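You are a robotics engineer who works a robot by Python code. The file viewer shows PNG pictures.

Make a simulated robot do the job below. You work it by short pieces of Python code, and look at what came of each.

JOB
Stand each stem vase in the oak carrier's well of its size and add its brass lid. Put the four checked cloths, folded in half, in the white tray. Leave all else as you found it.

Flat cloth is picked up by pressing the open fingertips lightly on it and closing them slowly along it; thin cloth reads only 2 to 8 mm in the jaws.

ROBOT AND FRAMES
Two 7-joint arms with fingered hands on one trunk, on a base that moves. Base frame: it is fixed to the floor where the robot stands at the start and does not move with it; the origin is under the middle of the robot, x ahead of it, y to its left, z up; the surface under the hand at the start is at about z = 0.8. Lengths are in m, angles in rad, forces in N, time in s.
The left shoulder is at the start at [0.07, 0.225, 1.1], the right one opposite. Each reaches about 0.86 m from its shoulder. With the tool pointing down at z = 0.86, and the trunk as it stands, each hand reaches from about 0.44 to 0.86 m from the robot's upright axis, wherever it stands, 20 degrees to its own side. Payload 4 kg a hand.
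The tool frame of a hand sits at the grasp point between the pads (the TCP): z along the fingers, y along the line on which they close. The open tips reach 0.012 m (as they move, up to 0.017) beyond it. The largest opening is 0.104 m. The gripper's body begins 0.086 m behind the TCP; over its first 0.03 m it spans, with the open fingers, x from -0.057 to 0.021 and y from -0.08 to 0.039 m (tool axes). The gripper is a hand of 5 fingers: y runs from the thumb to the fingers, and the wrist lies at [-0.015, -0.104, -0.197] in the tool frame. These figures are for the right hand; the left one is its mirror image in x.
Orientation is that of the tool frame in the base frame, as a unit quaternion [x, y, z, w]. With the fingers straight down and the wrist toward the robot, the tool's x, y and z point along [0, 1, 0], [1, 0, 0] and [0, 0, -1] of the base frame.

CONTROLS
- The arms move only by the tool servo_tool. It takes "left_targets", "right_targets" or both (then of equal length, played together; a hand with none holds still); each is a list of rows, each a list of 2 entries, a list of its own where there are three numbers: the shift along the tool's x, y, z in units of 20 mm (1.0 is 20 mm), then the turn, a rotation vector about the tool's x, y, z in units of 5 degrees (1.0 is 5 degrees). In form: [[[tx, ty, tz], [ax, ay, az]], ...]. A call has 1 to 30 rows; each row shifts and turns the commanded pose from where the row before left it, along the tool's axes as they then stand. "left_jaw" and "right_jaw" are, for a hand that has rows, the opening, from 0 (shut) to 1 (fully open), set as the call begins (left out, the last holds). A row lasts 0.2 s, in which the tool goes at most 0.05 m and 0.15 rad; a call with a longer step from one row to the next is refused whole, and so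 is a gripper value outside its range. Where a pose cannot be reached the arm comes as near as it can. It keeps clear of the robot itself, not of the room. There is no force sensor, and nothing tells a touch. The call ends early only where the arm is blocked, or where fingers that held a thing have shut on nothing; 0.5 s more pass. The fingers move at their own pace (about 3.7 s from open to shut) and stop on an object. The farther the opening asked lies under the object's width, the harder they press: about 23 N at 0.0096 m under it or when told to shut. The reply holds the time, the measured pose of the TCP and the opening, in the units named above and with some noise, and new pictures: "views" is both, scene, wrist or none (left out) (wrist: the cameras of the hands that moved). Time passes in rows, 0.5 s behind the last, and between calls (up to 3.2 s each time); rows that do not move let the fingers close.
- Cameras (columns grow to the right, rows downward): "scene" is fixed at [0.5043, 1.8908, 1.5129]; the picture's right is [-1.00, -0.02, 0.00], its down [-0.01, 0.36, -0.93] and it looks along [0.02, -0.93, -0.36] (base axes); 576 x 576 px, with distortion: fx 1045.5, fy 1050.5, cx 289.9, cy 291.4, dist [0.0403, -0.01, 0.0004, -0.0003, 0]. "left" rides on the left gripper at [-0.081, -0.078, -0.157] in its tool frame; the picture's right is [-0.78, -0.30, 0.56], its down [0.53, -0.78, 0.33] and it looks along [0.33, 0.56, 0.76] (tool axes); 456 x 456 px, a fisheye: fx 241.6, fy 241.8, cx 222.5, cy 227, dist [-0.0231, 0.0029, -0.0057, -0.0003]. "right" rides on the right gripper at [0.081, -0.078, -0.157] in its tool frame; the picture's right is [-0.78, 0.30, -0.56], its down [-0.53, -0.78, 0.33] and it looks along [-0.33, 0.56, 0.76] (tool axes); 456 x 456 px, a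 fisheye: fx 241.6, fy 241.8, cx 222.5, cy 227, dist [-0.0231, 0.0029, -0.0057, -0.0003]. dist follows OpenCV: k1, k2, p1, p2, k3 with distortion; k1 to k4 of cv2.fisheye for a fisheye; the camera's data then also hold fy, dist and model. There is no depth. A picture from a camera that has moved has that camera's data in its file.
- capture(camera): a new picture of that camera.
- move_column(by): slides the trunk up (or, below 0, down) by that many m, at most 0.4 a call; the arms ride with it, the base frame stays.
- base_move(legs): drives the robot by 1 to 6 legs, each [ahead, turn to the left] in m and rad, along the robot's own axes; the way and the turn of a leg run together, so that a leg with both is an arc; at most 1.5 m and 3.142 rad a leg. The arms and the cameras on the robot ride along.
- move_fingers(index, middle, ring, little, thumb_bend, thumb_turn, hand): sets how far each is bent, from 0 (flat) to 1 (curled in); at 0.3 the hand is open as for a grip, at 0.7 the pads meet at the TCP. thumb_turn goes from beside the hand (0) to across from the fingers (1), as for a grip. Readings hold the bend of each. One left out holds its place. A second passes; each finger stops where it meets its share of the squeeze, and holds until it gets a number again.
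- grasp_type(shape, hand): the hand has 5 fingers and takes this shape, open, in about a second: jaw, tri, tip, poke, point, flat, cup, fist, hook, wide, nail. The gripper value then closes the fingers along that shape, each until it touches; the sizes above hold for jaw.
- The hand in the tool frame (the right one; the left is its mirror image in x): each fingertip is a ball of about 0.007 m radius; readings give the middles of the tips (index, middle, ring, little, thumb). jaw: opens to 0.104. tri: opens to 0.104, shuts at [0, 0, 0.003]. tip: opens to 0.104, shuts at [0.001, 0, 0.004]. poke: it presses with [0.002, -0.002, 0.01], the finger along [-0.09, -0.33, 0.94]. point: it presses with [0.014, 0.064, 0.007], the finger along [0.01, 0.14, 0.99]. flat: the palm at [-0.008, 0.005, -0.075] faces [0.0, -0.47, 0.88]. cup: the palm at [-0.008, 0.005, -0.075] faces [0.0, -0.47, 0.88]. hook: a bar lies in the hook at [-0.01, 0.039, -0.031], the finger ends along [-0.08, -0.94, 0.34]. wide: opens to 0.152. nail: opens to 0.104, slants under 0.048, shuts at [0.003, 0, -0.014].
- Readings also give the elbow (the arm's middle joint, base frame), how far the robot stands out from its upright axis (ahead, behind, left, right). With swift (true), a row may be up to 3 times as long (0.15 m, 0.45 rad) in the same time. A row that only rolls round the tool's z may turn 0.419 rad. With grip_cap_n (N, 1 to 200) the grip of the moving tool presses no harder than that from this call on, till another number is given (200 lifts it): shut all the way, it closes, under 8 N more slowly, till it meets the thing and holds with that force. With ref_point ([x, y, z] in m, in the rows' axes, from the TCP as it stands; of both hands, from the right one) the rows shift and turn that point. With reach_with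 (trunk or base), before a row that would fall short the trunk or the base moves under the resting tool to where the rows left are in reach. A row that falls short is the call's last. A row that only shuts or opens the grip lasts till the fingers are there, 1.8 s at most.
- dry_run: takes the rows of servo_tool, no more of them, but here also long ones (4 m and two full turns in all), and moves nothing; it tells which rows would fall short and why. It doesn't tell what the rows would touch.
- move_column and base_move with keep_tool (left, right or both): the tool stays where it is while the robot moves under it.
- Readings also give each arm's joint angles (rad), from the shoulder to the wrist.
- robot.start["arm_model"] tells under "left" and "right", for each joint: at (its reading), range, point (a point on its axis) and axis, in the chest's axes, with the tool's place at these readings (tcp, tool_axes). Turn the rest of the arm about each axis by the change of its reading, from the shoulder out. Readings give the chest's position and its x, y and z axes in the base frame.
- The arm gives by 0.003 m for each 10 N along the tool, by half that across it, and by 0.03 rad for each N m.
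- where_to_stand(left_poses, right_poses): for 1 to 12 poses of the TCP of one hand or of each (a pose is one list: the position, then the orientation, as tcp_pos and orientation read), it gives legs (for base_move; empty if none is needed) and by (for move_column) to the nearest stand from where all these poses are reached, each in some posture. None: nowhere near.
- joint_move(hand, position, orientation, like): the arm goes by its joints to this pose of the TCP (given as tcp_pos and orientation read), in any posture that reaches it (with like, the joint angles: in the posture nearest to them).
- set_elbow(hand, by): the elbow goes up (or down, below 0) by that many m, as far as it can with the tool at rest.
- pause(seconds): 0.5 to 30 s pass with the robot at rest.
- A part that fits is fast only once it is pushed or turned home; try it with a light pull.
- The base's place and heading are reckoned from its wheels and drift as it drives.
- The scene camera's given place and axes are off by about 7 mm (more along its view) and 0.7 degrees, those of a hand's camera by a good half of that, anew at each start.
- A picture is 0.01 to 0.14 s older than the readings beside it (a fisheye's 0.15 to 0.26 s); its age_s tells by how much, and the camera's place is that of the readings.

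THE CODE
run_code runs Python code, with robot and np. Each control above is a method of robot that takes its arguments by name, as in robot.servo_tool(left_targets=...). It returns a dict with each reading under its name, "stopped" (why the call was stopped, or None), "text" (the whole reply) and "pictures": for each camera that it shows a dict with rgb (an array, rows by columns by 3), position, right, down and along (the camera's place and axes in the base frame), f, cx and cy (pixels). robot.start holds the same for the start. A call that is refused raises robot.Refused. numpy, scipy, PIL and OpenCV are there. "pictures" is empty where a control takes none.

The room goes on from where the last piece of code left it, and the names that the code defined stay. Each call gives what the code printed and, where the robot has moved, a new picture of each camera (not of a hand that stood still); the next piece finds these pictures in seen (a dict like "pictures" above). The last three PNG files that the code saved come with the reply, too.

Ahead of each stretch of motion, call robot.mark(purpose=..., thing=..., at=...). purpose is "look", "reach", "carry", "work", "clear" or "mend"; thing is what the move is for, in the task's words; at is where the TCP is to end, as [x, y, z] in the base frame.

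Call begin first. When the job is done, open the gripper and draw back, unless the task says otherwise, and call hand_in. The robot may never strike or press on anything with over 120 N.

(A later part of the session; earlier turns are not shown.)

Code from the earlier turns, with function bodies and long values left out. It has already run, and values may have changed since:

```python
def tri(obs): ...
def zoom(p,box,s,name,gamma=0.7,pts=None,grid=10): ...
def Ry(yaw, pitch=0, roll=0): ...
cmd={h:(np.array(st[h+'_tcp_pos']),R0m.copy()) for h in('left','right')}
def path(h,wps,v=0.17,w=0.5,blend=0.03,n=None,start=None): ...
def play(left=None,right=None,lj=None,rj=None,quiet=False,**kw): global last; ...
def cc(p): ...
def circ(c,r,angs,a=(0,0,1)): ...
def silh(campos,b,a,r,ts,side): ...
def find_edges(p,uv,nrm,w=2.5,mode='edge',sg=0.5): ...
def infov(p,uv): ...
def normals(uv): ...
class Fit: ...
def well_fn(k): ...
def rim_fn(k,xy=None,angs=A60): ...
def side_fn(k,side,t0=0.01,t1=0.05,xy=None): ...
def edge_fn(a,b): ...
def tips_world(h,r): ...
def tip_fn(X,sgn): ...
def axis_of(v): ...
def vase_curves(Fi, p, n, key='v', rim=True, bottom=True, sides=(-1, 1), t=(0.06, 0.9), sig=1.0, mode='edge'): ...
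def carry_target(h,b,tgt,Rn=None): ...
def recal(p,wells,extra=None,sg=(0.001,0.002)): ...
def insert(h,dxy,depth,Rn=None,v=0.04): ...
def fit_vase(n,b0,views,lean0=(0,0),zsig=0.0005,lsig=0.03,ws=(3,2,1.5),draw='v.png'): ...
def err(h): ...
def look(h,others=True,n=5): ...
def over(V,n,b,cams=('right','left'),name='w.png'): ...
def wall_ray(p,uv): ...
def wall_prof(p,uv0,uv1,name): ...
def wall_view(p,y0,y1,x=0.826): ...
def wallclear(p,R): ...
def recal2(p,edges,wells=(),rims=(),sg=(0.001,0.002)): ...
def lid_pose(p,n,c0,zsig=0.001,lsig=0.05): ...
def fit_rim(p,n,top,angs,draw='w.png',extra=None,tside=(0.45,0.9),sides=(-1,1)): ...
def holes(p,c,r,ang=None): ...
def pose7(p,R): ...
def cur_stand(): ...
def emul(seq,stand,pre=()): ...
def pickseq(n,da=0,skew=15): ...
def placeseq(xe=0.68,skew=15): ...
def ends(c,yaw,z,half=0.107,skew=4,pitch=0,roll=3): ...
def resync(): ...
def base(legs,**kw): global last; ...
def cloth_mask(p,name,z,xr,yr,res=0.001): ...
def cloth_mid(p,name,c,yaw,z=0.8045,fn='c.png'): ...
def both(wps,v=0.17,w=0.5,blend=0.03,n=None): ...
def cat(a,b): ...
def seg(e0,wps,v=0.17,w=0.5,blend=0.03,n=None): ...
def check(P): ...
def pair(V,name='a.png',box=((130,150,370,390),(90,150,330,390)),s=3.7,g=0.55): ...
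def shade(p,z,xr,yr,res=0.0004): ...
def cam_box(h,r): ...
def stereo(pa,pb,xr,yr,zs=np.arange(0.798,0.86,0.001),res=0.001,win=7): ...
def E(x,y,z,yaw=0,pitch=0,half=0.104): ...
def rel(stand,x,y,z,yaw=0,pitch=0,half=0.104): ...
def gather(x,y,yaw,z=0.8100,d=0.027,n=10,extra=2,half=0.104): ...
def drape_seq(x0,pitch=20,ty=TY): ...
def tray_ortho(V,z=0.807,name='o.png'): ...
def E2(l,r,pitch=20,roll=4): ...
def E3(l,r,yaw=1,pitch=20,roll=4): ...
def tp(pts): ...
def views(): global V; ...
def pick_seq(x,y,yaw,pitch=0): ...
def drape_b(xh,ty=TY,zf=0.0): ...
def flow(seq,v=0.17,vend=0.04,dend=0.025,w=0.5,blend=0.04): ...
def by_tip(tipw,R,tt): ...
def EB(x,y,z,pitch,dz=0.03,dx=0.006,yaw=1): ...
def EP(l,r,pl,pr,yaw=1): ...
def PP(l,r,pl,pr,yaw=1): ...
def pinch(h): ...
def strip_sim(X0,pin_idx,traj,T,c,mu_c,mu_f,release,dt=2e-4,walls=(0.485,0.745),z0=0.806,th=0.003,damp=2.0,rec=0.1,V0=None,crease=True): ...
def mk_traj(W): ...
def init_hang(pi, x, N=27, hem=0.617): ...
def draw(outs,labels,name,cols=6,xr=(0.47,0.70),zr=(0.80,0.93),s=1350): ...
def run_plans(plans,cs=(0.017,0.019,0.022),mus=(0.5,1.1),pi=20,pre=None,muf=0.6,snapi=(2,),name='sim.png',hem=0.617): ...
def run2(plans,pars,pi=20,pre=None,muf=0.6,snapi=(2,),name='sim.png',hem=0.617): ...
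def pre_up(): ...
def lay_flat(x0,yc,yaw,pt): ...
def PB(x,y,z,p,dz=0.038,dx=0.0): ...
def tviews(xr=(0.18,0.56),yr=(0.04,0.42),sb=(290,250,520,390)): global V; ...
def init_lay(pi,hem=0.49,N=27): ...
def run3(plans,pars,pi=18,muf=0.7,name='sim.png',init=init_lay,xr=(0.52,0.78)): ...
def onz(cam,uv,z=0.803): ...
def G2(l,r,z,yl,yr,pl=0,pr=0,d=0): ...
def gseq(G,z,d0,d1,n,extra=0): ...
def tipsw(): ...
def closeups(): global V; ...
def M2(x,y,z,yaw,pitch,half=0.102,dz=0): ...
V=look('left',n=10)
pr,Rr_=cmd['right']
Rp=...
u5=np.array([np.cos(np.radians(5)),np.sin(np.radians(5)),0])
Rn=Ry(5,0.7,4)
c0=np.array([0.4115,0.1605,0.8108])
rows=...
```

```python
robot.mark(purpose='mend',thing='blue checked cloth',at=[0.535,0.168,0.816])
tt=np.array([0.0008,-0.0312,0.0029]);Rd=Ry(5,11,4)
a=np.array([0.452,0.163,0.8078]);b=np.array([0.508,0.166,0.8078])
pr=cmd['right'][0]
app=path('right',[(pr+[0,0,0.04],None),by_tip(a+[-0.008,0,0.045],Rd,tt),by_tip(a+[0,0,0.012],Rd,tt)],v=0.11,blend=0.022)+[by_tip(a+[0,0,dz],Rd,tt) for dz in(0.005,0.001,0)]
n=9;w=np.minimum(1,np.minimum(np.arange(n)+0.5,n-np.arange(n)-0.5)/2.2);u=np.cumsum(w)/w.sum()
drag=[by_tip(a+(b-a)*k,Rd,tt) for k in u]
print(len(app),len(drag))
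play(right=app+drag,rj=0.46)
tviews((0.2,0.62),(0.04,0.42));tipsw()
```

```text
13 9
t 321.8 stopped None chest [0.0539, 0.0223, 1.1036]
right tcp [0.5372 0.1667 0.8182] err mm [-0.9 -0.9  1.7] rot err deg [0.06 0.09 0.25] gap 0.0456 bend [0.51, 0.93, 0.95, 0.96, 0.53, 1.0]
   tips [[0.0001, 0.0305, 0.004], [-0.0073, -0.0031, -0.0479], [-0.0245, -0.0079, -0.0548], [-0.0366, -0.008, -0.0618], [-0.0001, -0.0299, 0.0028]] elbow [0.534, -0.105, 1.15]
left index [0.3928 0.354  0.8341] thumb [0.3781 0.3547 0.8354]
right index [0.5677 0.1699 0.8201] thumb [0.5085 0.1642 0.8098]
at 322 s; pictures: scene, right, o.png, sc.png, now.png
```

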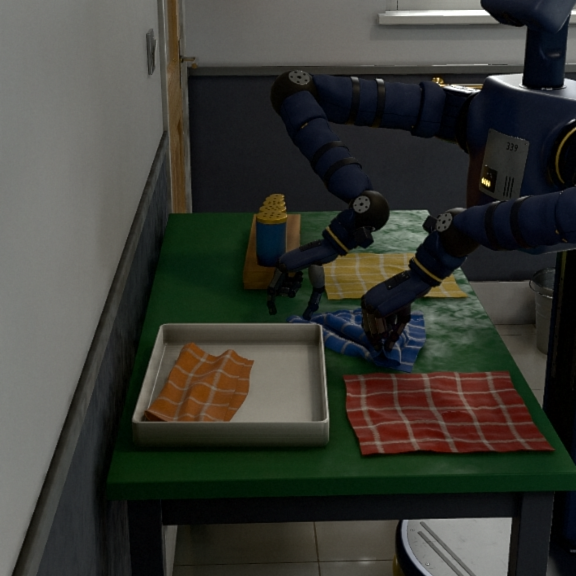

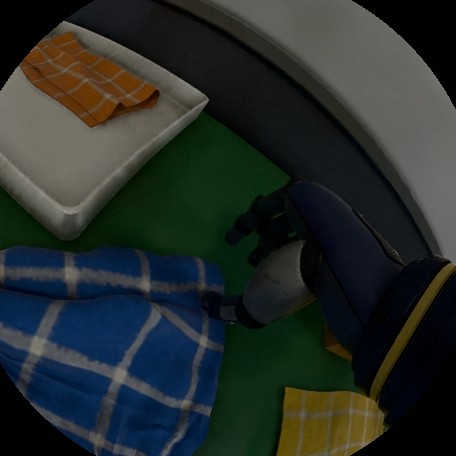

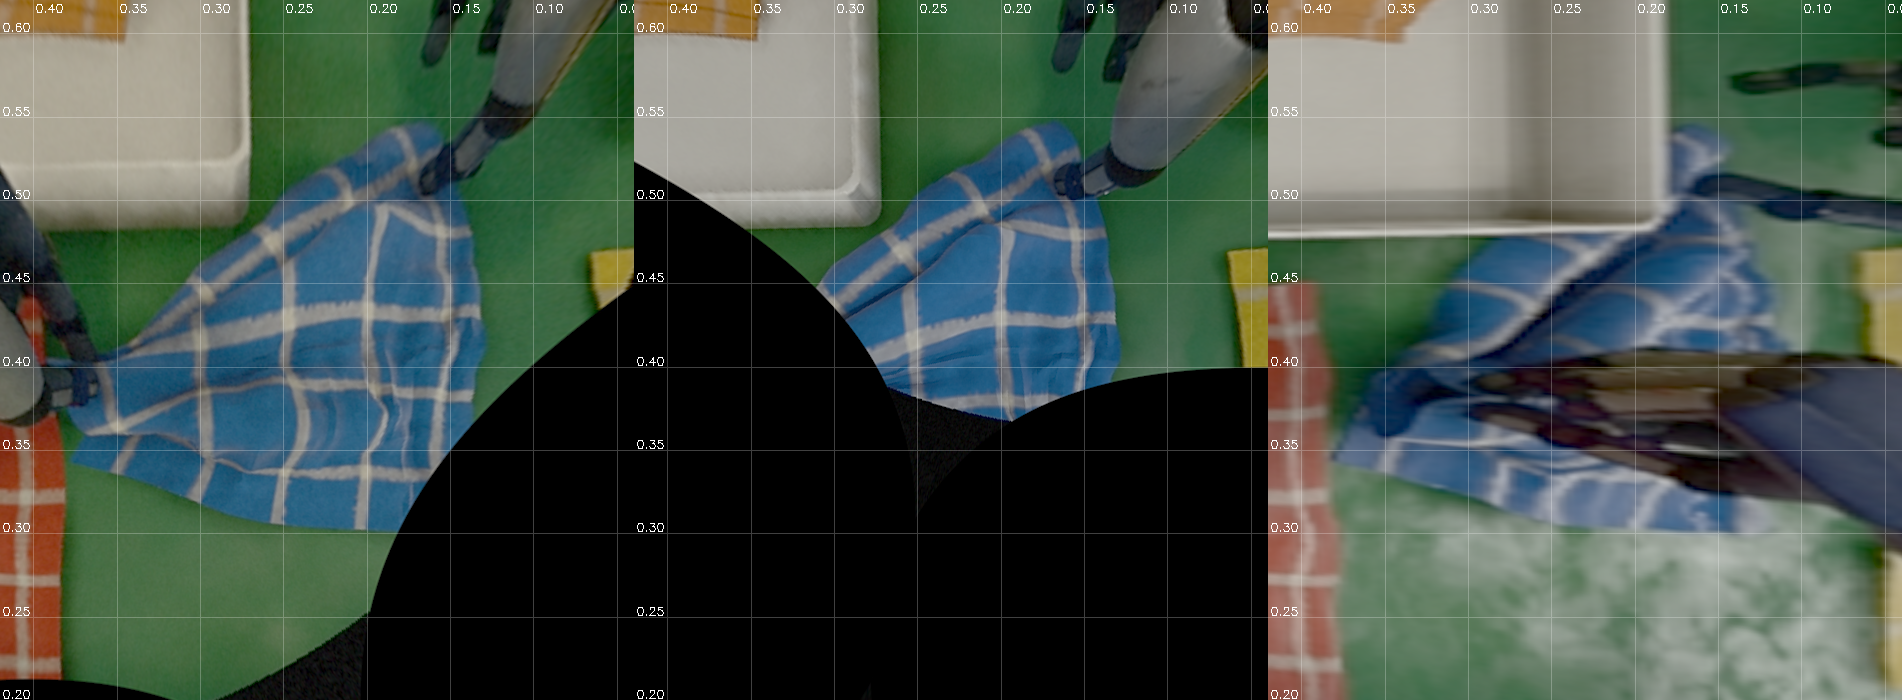

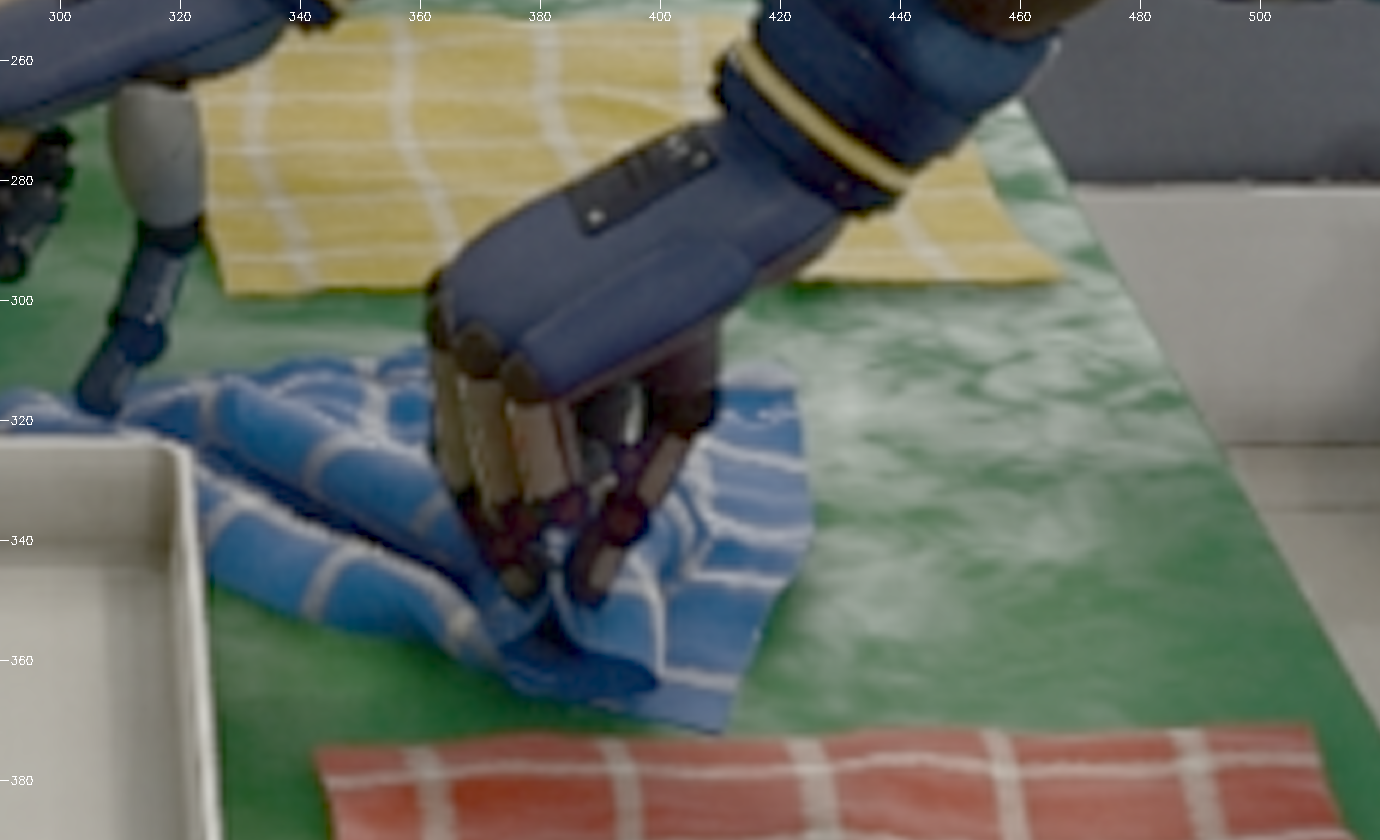

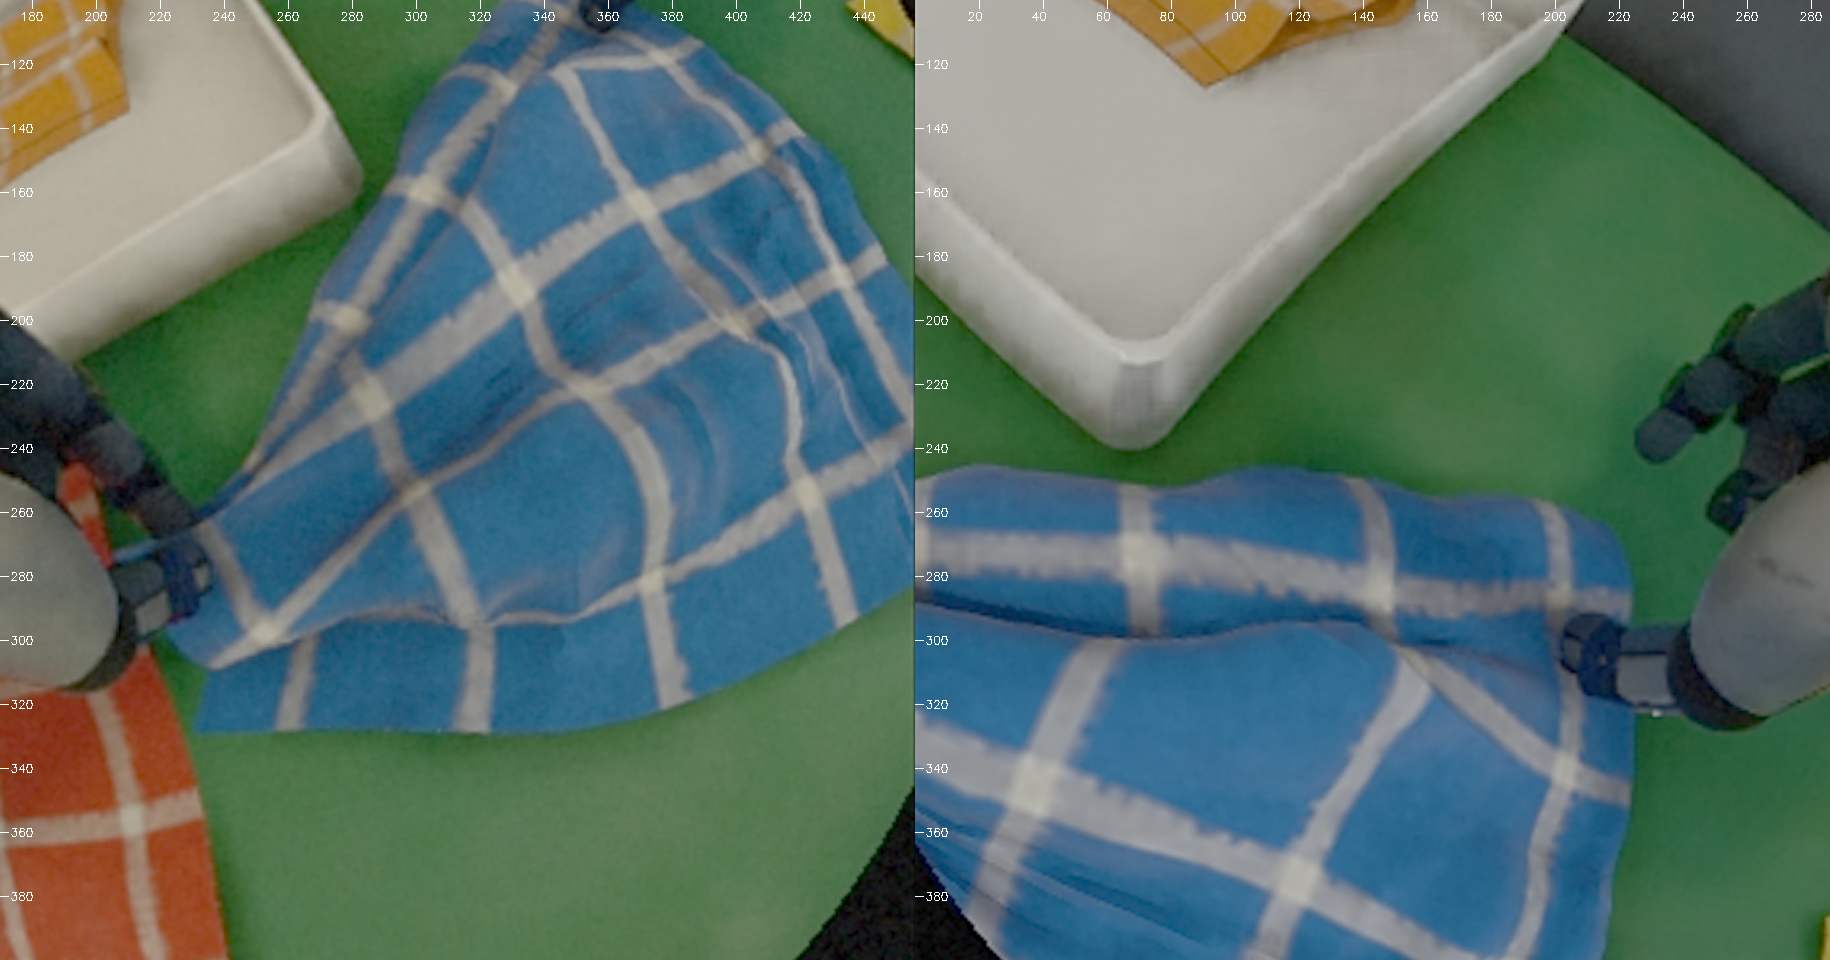

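```python
tp({'s3x5':((407,147),(195,405)),'s2x5':((377,118),(203,342)),'s3x4':((370,163),(119,374))})
robot.mark(purpose='reach',thing='blue checked cloth',at=[0.4255,0.158,0.811])
pr=cmd['right'][0];Rn=Ry(2,0.7,4);c0=np.array([0.4255,0.158,0.8108])
Rp=path('right',[(pr+[0,0,0.04],None),(c0+[0.012,0,0.05],Ry(2,2,4)),(c0+[0,0,0.016],Rn)],v=0.15,blend=0.025)+[(c0+[0,0,dz],Rn) for dz in(0.007,0.002,0)]
Lup=path('left',[PP((0.402,0.348,0.868),(0,0,0),0,0,3)['left'],PP((0.422,0.334,0.893),(0,0,0),0,0,1)['left']],v=0.08)
P={'left':[cmd['left']]*len(Rp)+Lup,'right':Rp+[Rp[-1]]*len(Lup)};print(len(P['left']))
if check(P): play(**P)
tviews((0.2,0.62),(0.04,0.42));tipsw()
```

```text
s3x5 [0.4311 0.1491 0.8043] [array([ 2.4, -1.6]), array([-4.3, -2.1])]
s2x5 [0.4766 0.1581 0.8082] [array([ 0.4, -0.2]), array([-0.6, -0.4])]
s3x4 [0.4293 0.2023 0.8118] [array([ 0.2, -0. ]), array([-0.2, -0.2])]
18
t 325.7 stopped None chest [0.0544, 0.0225, 1.1034]
left tcp [0.4223 0.335  0.8949] err mm [ 0.2 -0.5  0.7] rot err deg [ 0.11  0.03 -0.03] gap 0.0087 bend [0.71, 1.0, 1.0, 1.0, 0.68, 1.0]
   tips [[-0.0025, 0.0072, 0.0021], [0.0081, -0.0017, -0.058], [0.0258, -0.0048, -0.0658], [0.0368, -0.0051, -0.0703], [-0.0003, -0.0074, 0.0006]] elbow [0.103, 0.569, 1.178]
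right tcp [0.4255 0.1575 0.8126] err mm [ 0.  -0.5  1.8] rot err deg [ 0.28  0.07 -0.16] gap 0.0476 bend [0.51, 0.93, 0.95, 0.96, 0.51, 1.0]
   tips [[0.0001, 0.0305, 0.004], [-0.0073, -0.0031, -0.0479], [-0.0245, -0.0079, -0.0548], [-0.0366, -0.008, -0.0618], [-0.0005, -0.0318, 0.0021]] elbow [0.527, -0.066, 1.139]
left index [0.4295 0.3325 0.893 ] thumb [0.4149 0.3345 0.8943]
right index [0.456  0.1589 0.809 ] thumb [0.3938 0.1561 0.8101]
at 326 s; pictures: scene, right, left, o.png, sc.png, now.png
```

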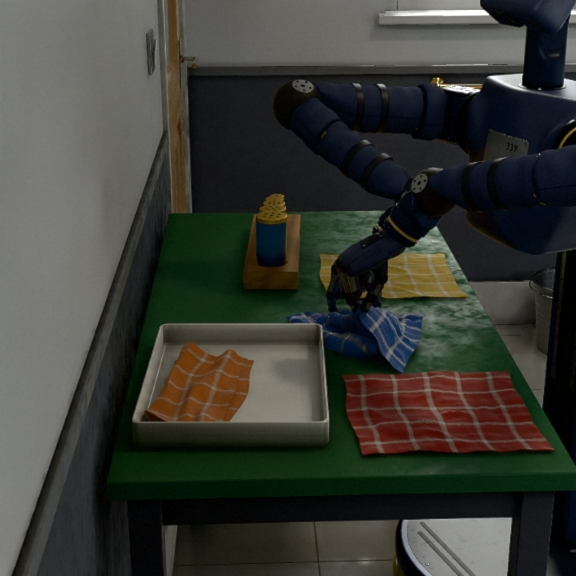

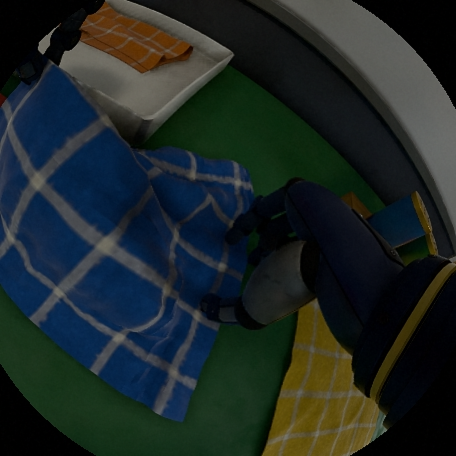

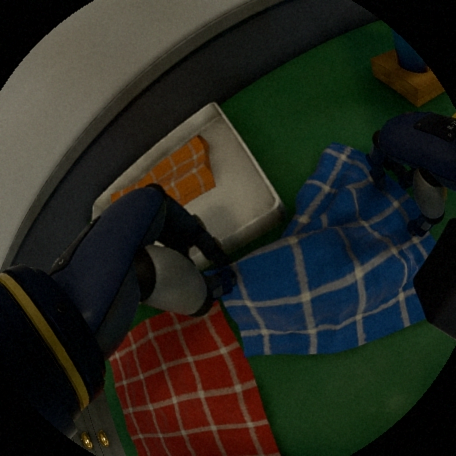

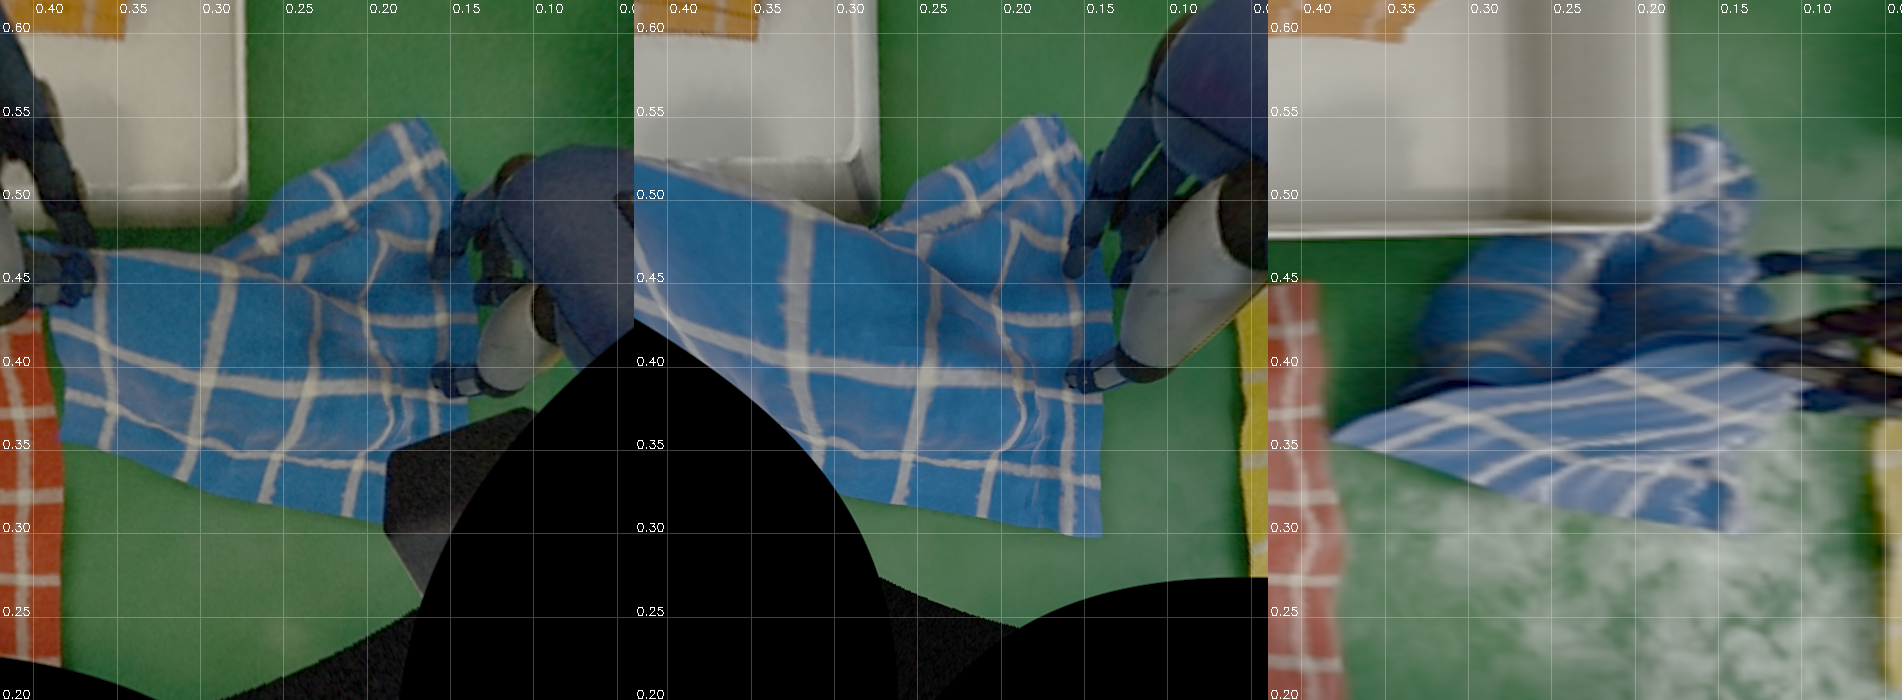

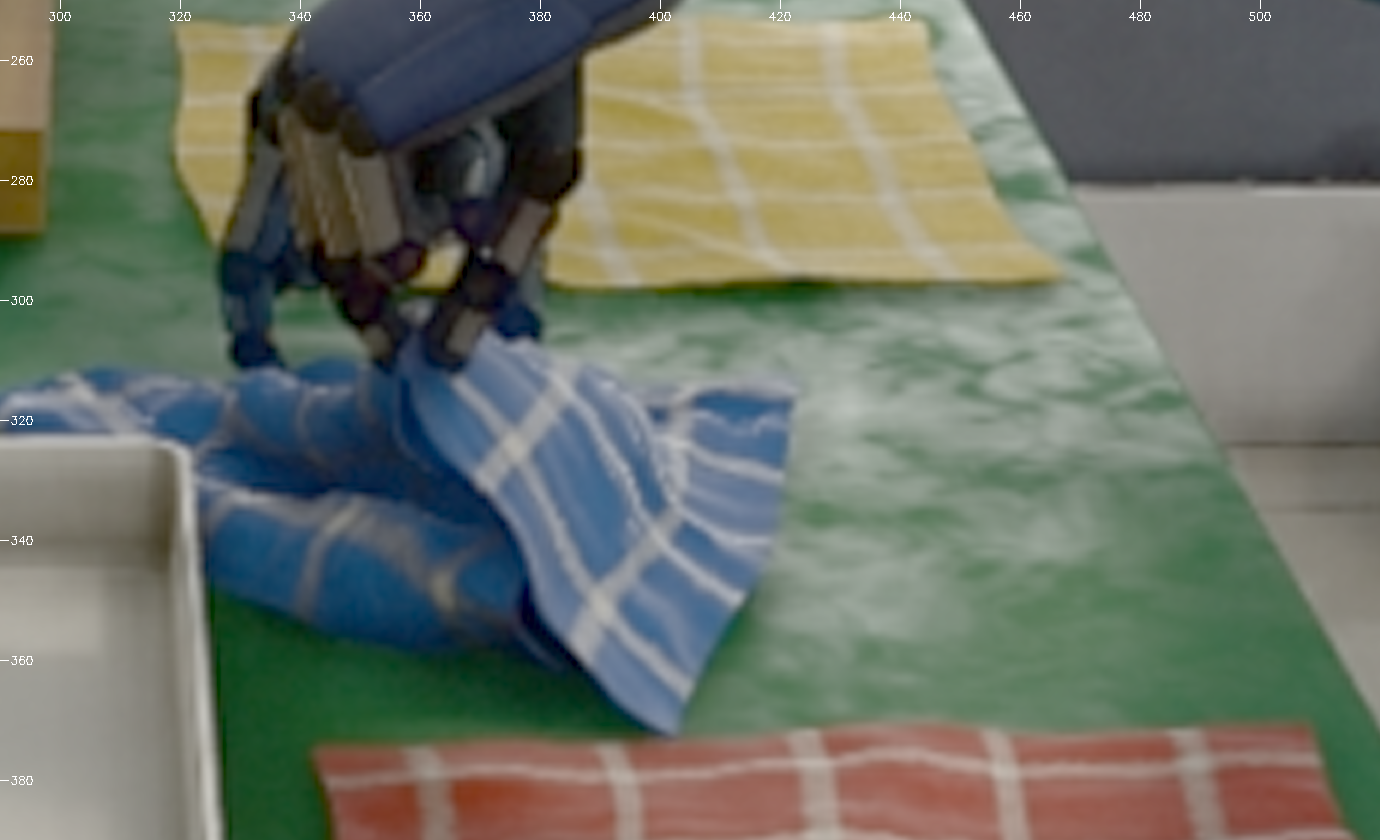

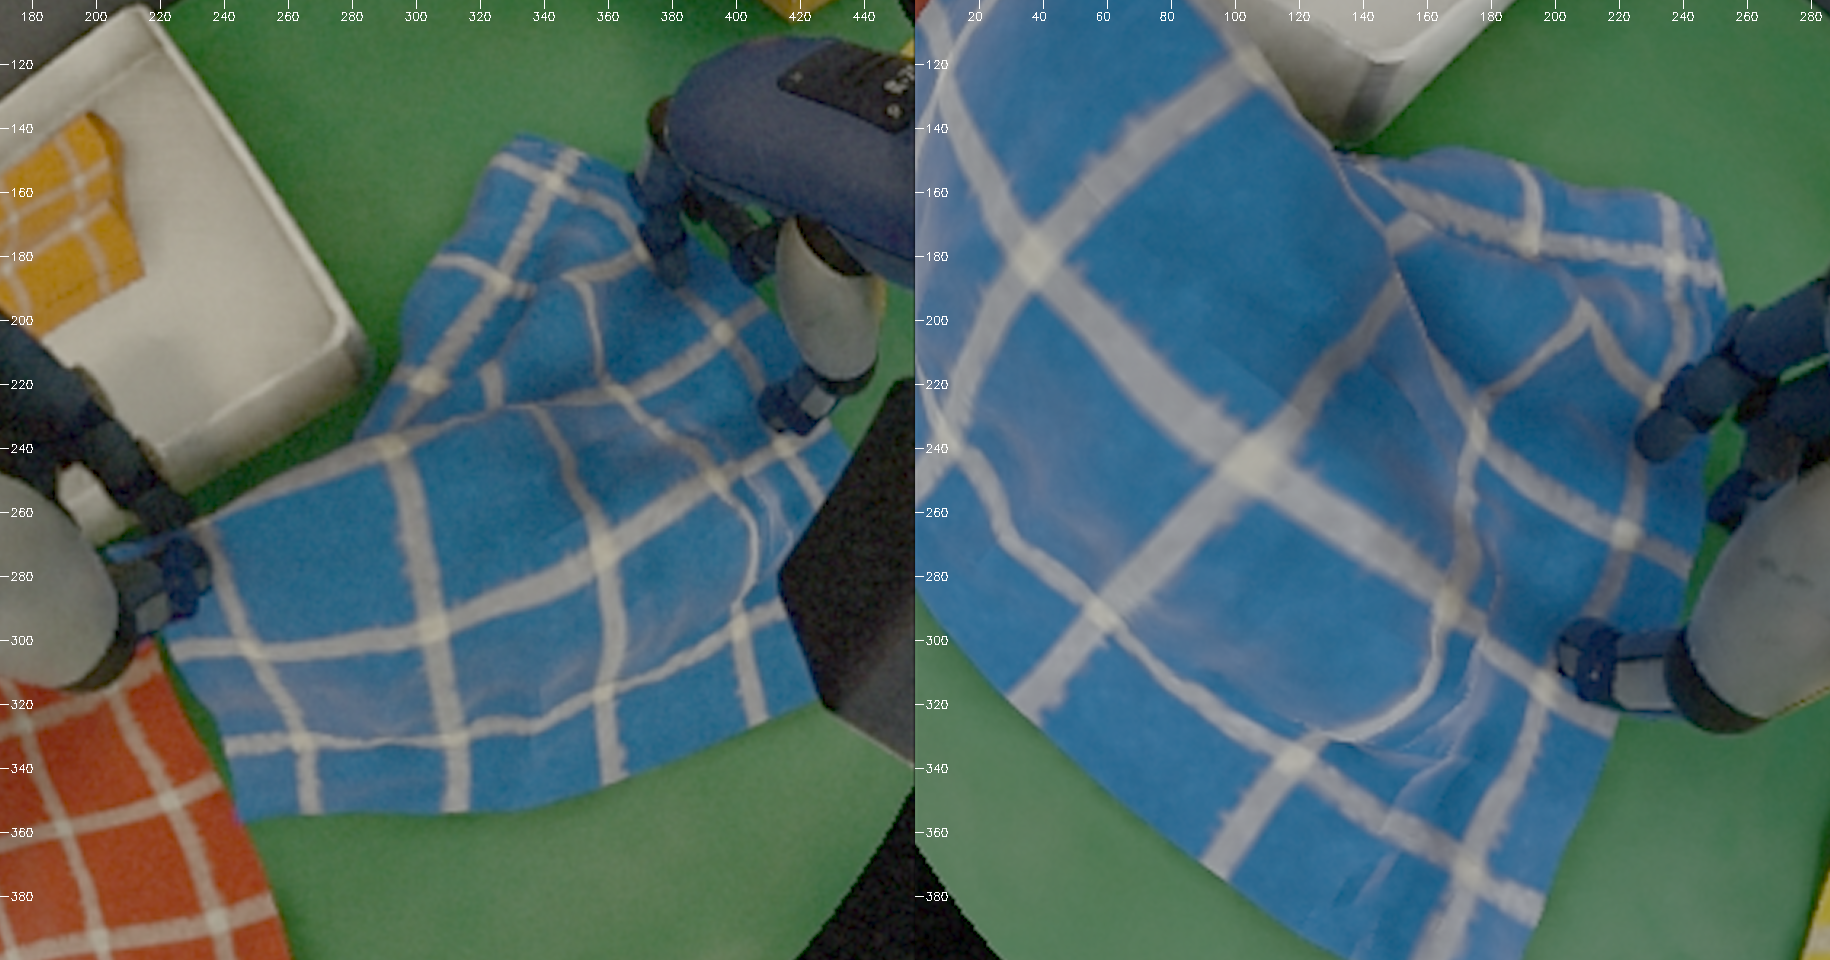

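```python
cl,cr=cc(V['left']),cc(V['right'])
pts={'s3x2':((293,239),(105,119)),'s3x3':((335,227),(153,190)),'s3x4':((363,222),(176,232)),'s3x5':((395,203),(221,266)),'s4x4':((393,250),(167,290)),'s4x3':((358,271),(105,245)),'s2x4':((350,188),(210,198))}
X={k:tri([(cl,a),(cr,b)])[0] for k,(a,b) in pts.items()};print(X)
ch=[pinch('left')]+[X[k] for k in('s3x2','s3x3','s3x4','s3x5')]
print([round(np.linalg.norm(ch[i+1]-ch[i]),4) for i in range(4)],np.linalg.norm(ch[0]-ch[-1]))
```

```text
{'s3x2': array([0.4227, 0.2757, 0.8823]), 's3x3': array([0.4316, 0.2357, 0.8385]), 's3x4': array([0.4286, 0.2043, 0.8142]), 's3x5': array([0.4307, 0.1551, 0.8013]), 's4x4': array([0.3862, 0.1913, 0.8118]), 's4x3': array([0.3807, 0.2393, 0.8462]), 's2x4': array([0.4665, 0.1955, 0.8235])}
[np.float64(0.0589), np.float64(0.06), np.float64(0.0398), np.float64(0.0509)] 0.20105993524829002
at 326 s; pictures: none, as the robot has not moved
```

```python
play(left=path('left',[PP((0.427,0.336,0.906),(0,0,0),0,0,1)['left']],n=3))
V=look('left',n=8)
pair(V,'now.png',((220,120,456,380),(30,100,266,360)),4,0.45);zoom(V['scene'],(290,250,450,390),7,'sc.png',0.5,grid=20);tipsw()
```

```text
t 326.9 stopped None chest [0.0543, 0.0225, 1.1034]
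left tcp [0.4269 0.3373 0.9078] err mm [-0.2 -0.2  0.6] rot err deg [ 0.03 -0.04  0.06] gap 0.0087 bend [0.71, 1.0, 1.0, 1.0, 0.68, 1.0]
   tips [[-0.0025, 0.0072, 0.0021], [0.0081, -0.0017, -0.058], [0.0258, -0.0048, -0.0658], [0.0368, -0.0051, -0.0703], [-0.0003, -0.0074, 0.0006]] elbow [0.102, 0.568, 1.184]
left index [0.4341 0.3348 0.9059] thumb [0.4195 0.3368 0.9072]
right index [0.4562 0.1589 0.8094] thumb [0.394  0.1561 0.8105]
at 327 s; pictures: scene, left, now.png, sc.png
```

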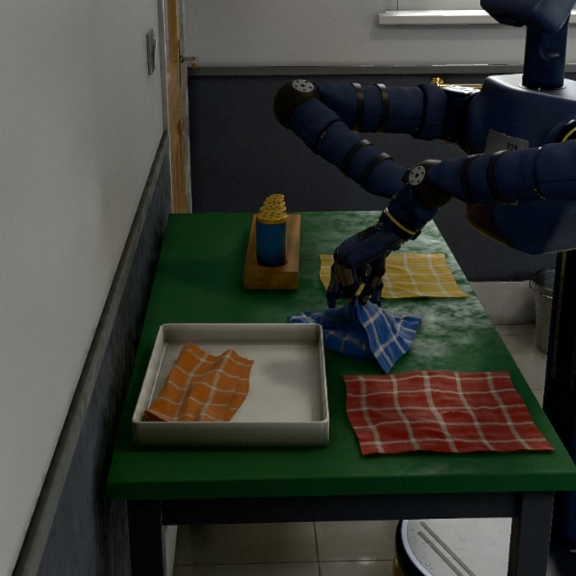

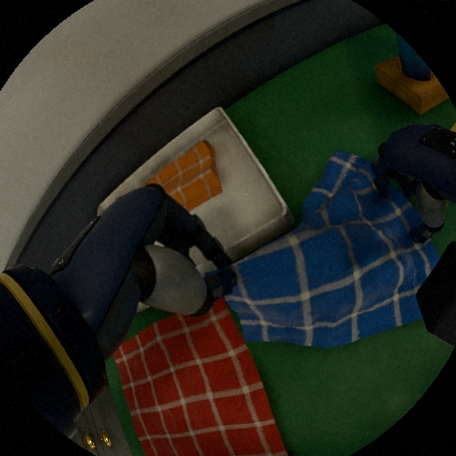

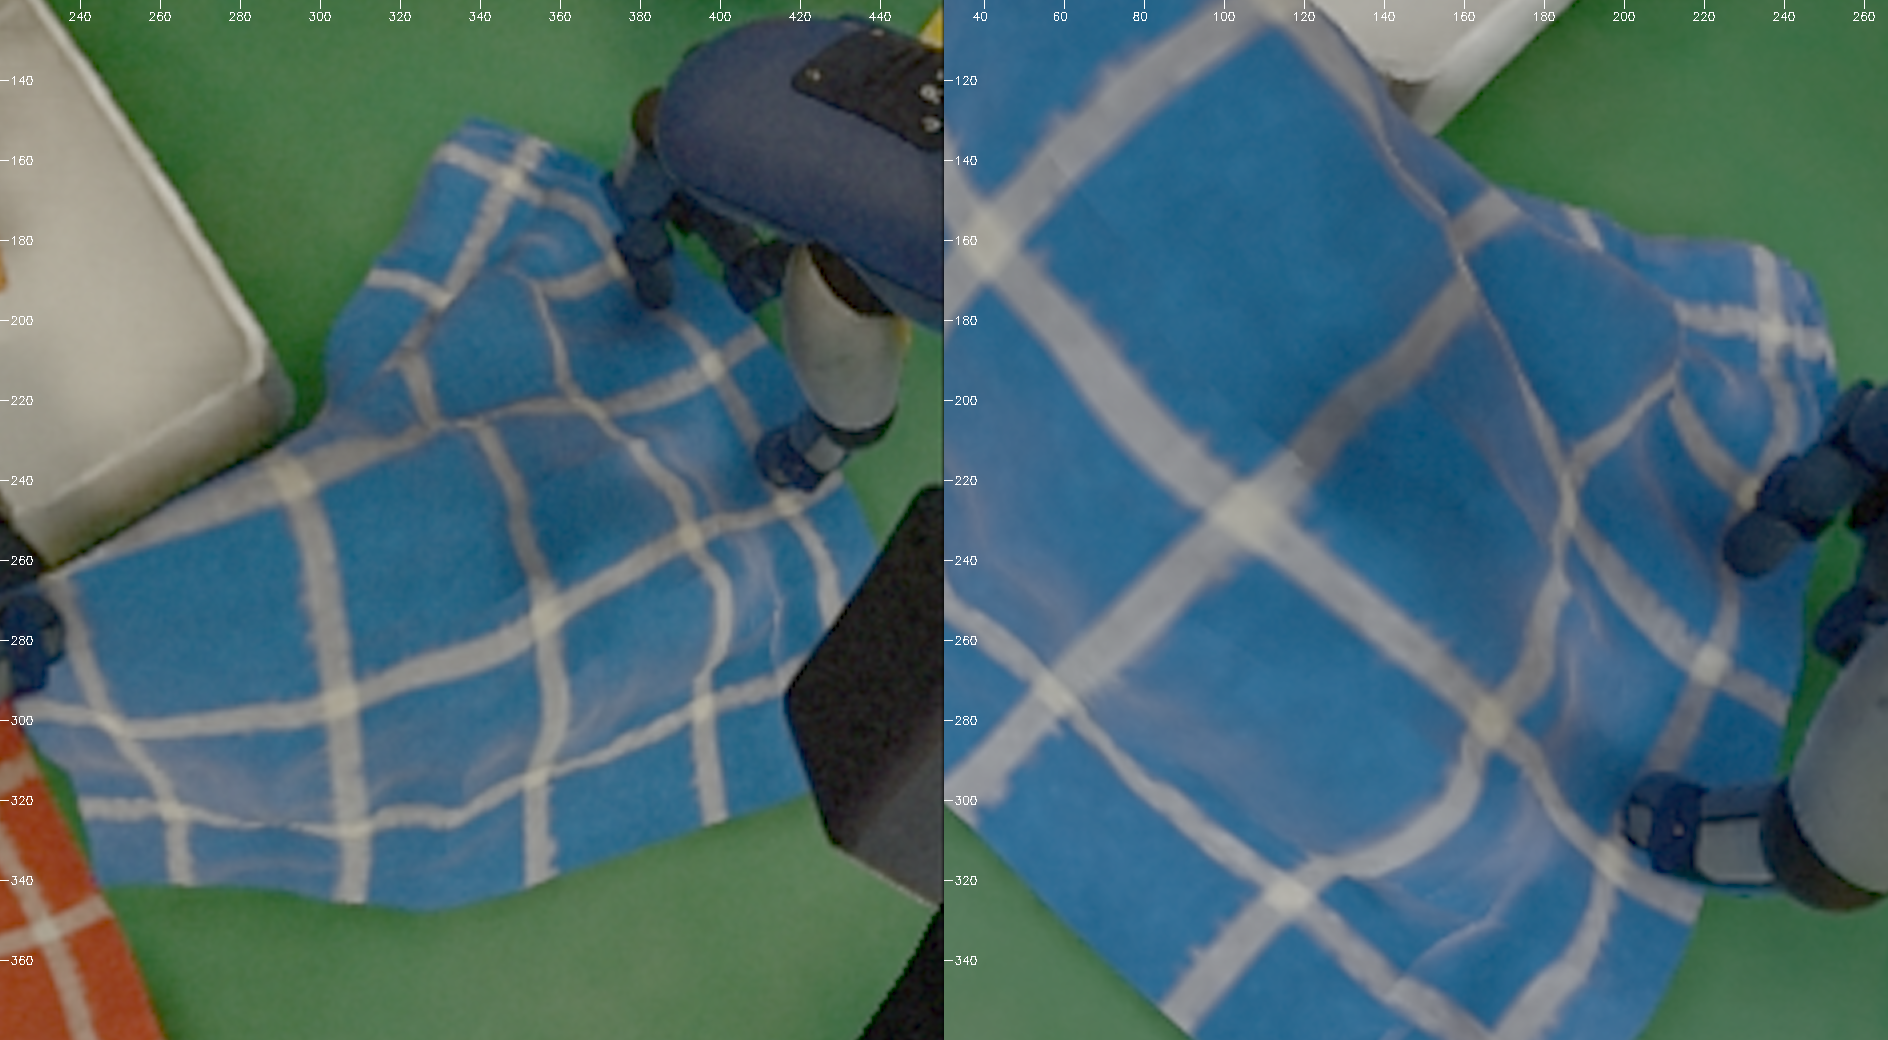

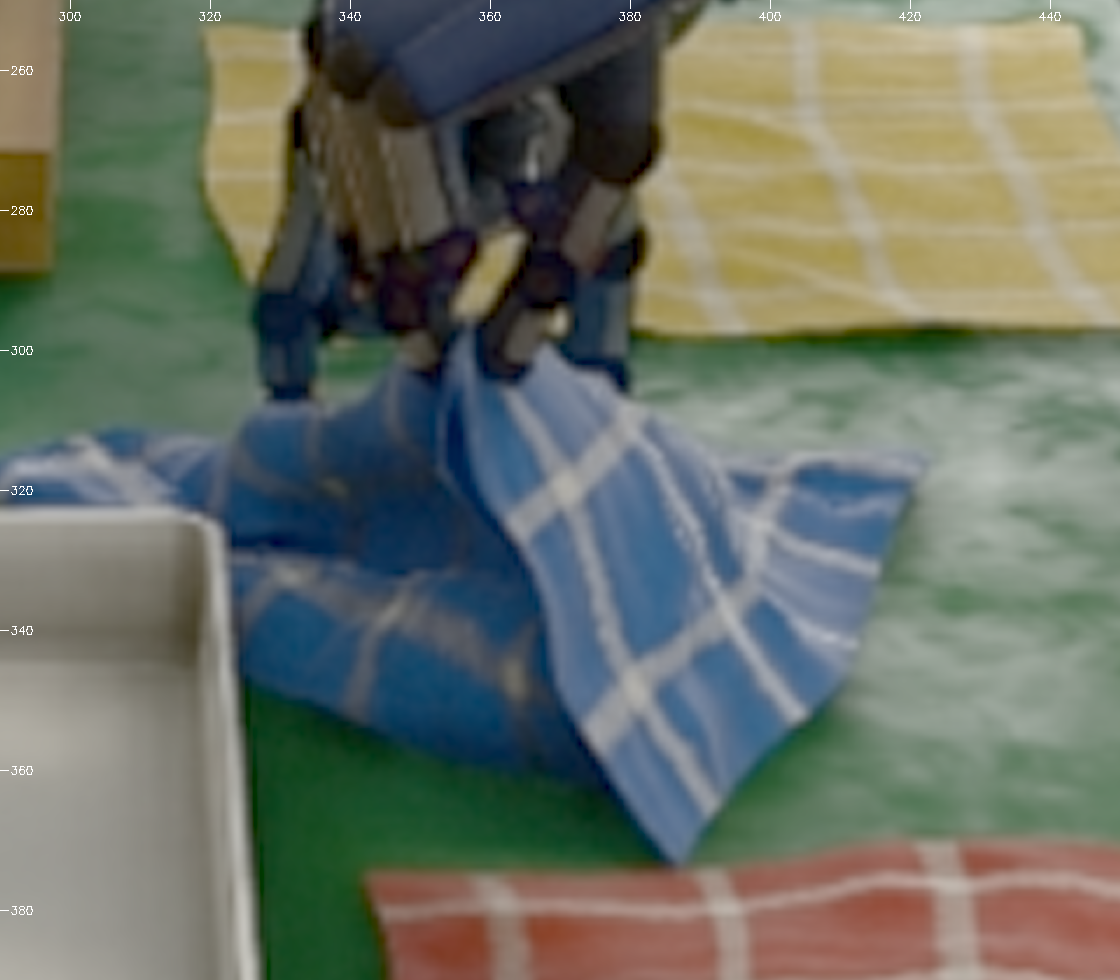

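```python
tp({'s3x2':((292,238),(111,104)),'s3x3':((339,226),(162,172)),'s3x4':((367,222),(186,228)),'s3x5':((398,211),(221,266)),'s4x4':((393,254),(166,280)),'s4x3':((356,274),(106,229)),'s2x4':((352,190),(212,195)),'s4x5':((417,246),(197,315))})
```

```text
s3x2 [0.4329 0.2796 0.8851] [array([-0.3,  1. ]), array([ 1.6, -0.3])]
s3x3 [0.431  0.2358 0.8613] [array([ 0.3, -0.6]), array([-1., -0.])]
s3x4 [0.4343 0.2    0.8178] [array([ 0.3, -0.4]), array([-0.7, -0.1])]
s3x5 [0.4276 0.1578 0.8081] [array([-0.1,  0.1]), array([0.2, 0.1])]
s4x4 [0.3859 0.1987 0.8336] [array([ 0., -0.]), array([-0.1,  0. ])]
s4x3 [0.3858 0.2433 0.853 ] [array([ 0.1, -0.3]), array([-0.5,  0.2])]
s2x4 [0.4778 0.1927 0.8164] [array([ 0., -0.]), array([-0., -0.])]
s4x5 [0.3811 0.1625 0.8102] [array([-0.1,  0.1]), array([0.1, 0. ])]
at 327 s; pictures: none, as the robot has not moved
```

```python
pr,Rr_=cmd['right']
play(right=[(pr+[-0.001*i,0,0],Rr_) for i in(1,2,2)],rj=0.33,grip_cap_n=20)
V=look('left',n=8)
pair(V,'now.png',((300,150,456,310),(130,170,286,330)),6,0.45);tipsw()
```

```text
t 328.0 stopped None chest [0.0547, 0.0227, 1.1033]
right tcp [0.4237 0.157  0.8111] err mm [ 0.2 -1.   0.3] rot err deg [ 0.2  -0.02  0.  ] gap 0.0239 bend [0.71, 0.96, 0.98, 0.99, 0.62, 1.0]
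   tips [[0.0018, 0.0059, -0.0002], [-0.0083, -0.0033, -0.0503], [-0.0253, -0.0065, -0.0592], [-0.0368, -0.0075, -0.0651], [0.002, -0.0104, 0.0001]] elbow [0.527, -0.064, 1.138]
left index [0.4344 0.3348 0.9059] thumb [0.4198 0.3368 0.9072]
right index [0.4295 0.159  0.8115] thumb [0.4132 0.1586 0.811 ]
at 329 s; pictures: scene, right, now.png
```

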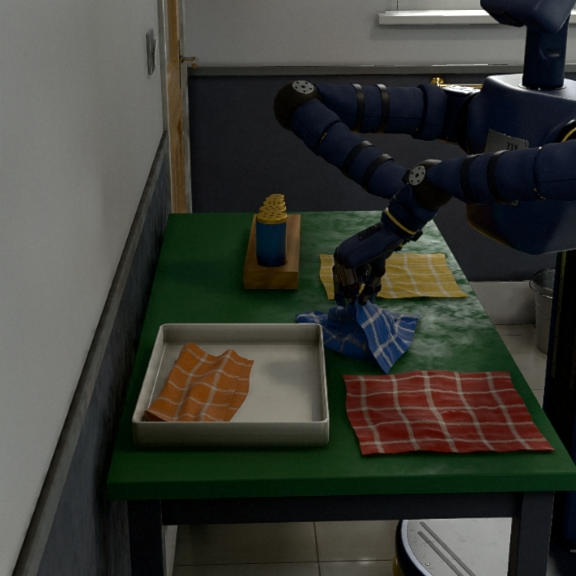

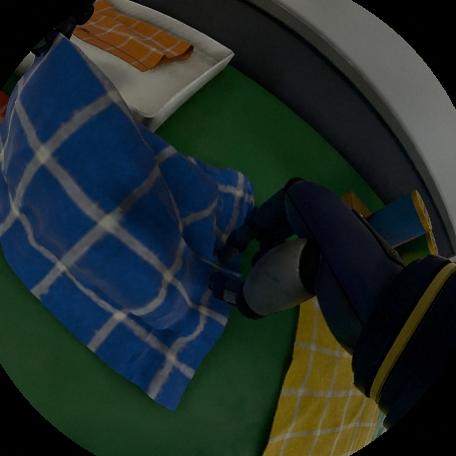

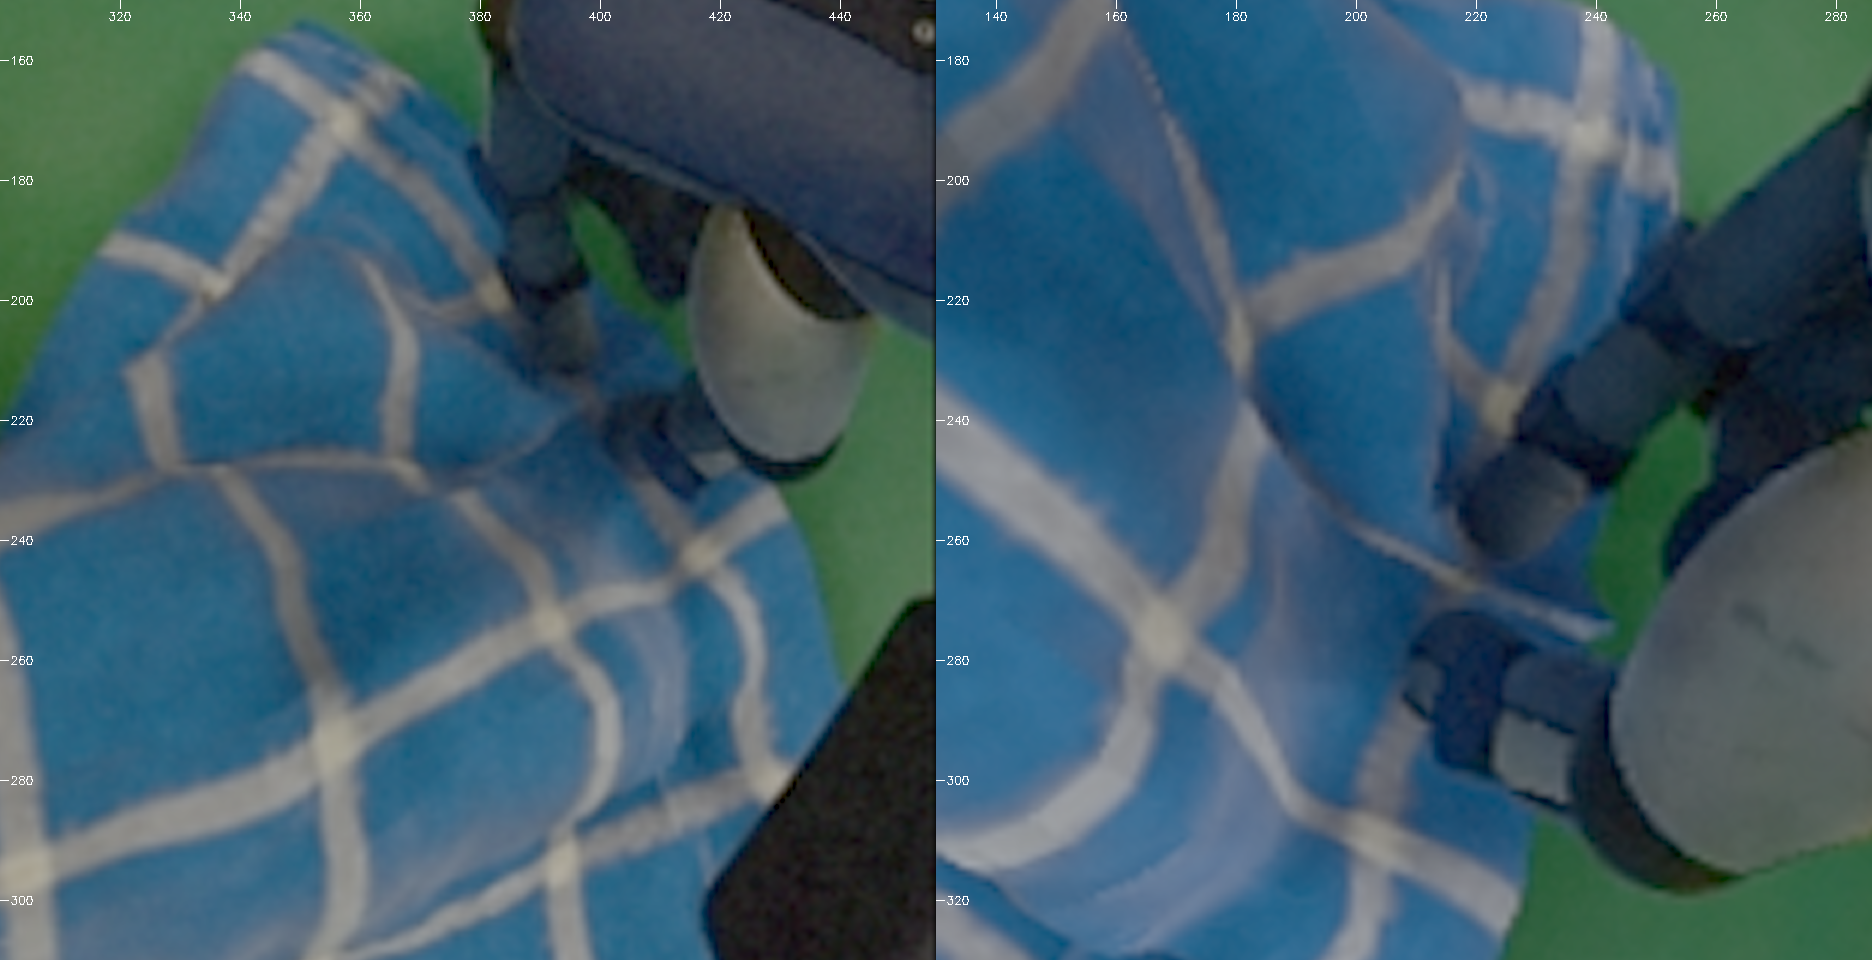

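```python
V=look('left',n=12)
pair(V,'now.png',((370,185,440,255),(190,235,260,305)),13,0.36)
tp({'s3x5':((398,217),(218,267)),'s4x5':((416,242),(204,310)),'s2x5':((382,198),(224,238)),'s3x4':((367,228),(180,228))})
```

```text
s3x5 [0.4215 0.1616 0.8095] [array([ 0.5, -0.4]), array([-0.9, -0.4])]
s4x5 [0.3867 0.1564 0.8017] [array([ 0.6, -0.4]), array([-1. , -0.5])]
s2x5 [0.4558 0.161  0.7986] [array([-0.,  0.]), array([0.1, 0. ])]
s3x4 [0.4288 0.2036 0.8171] [array([ 0.2, -0.3]), array([-0.5, -0.1])]
at 329 s; pictures: now.png
```

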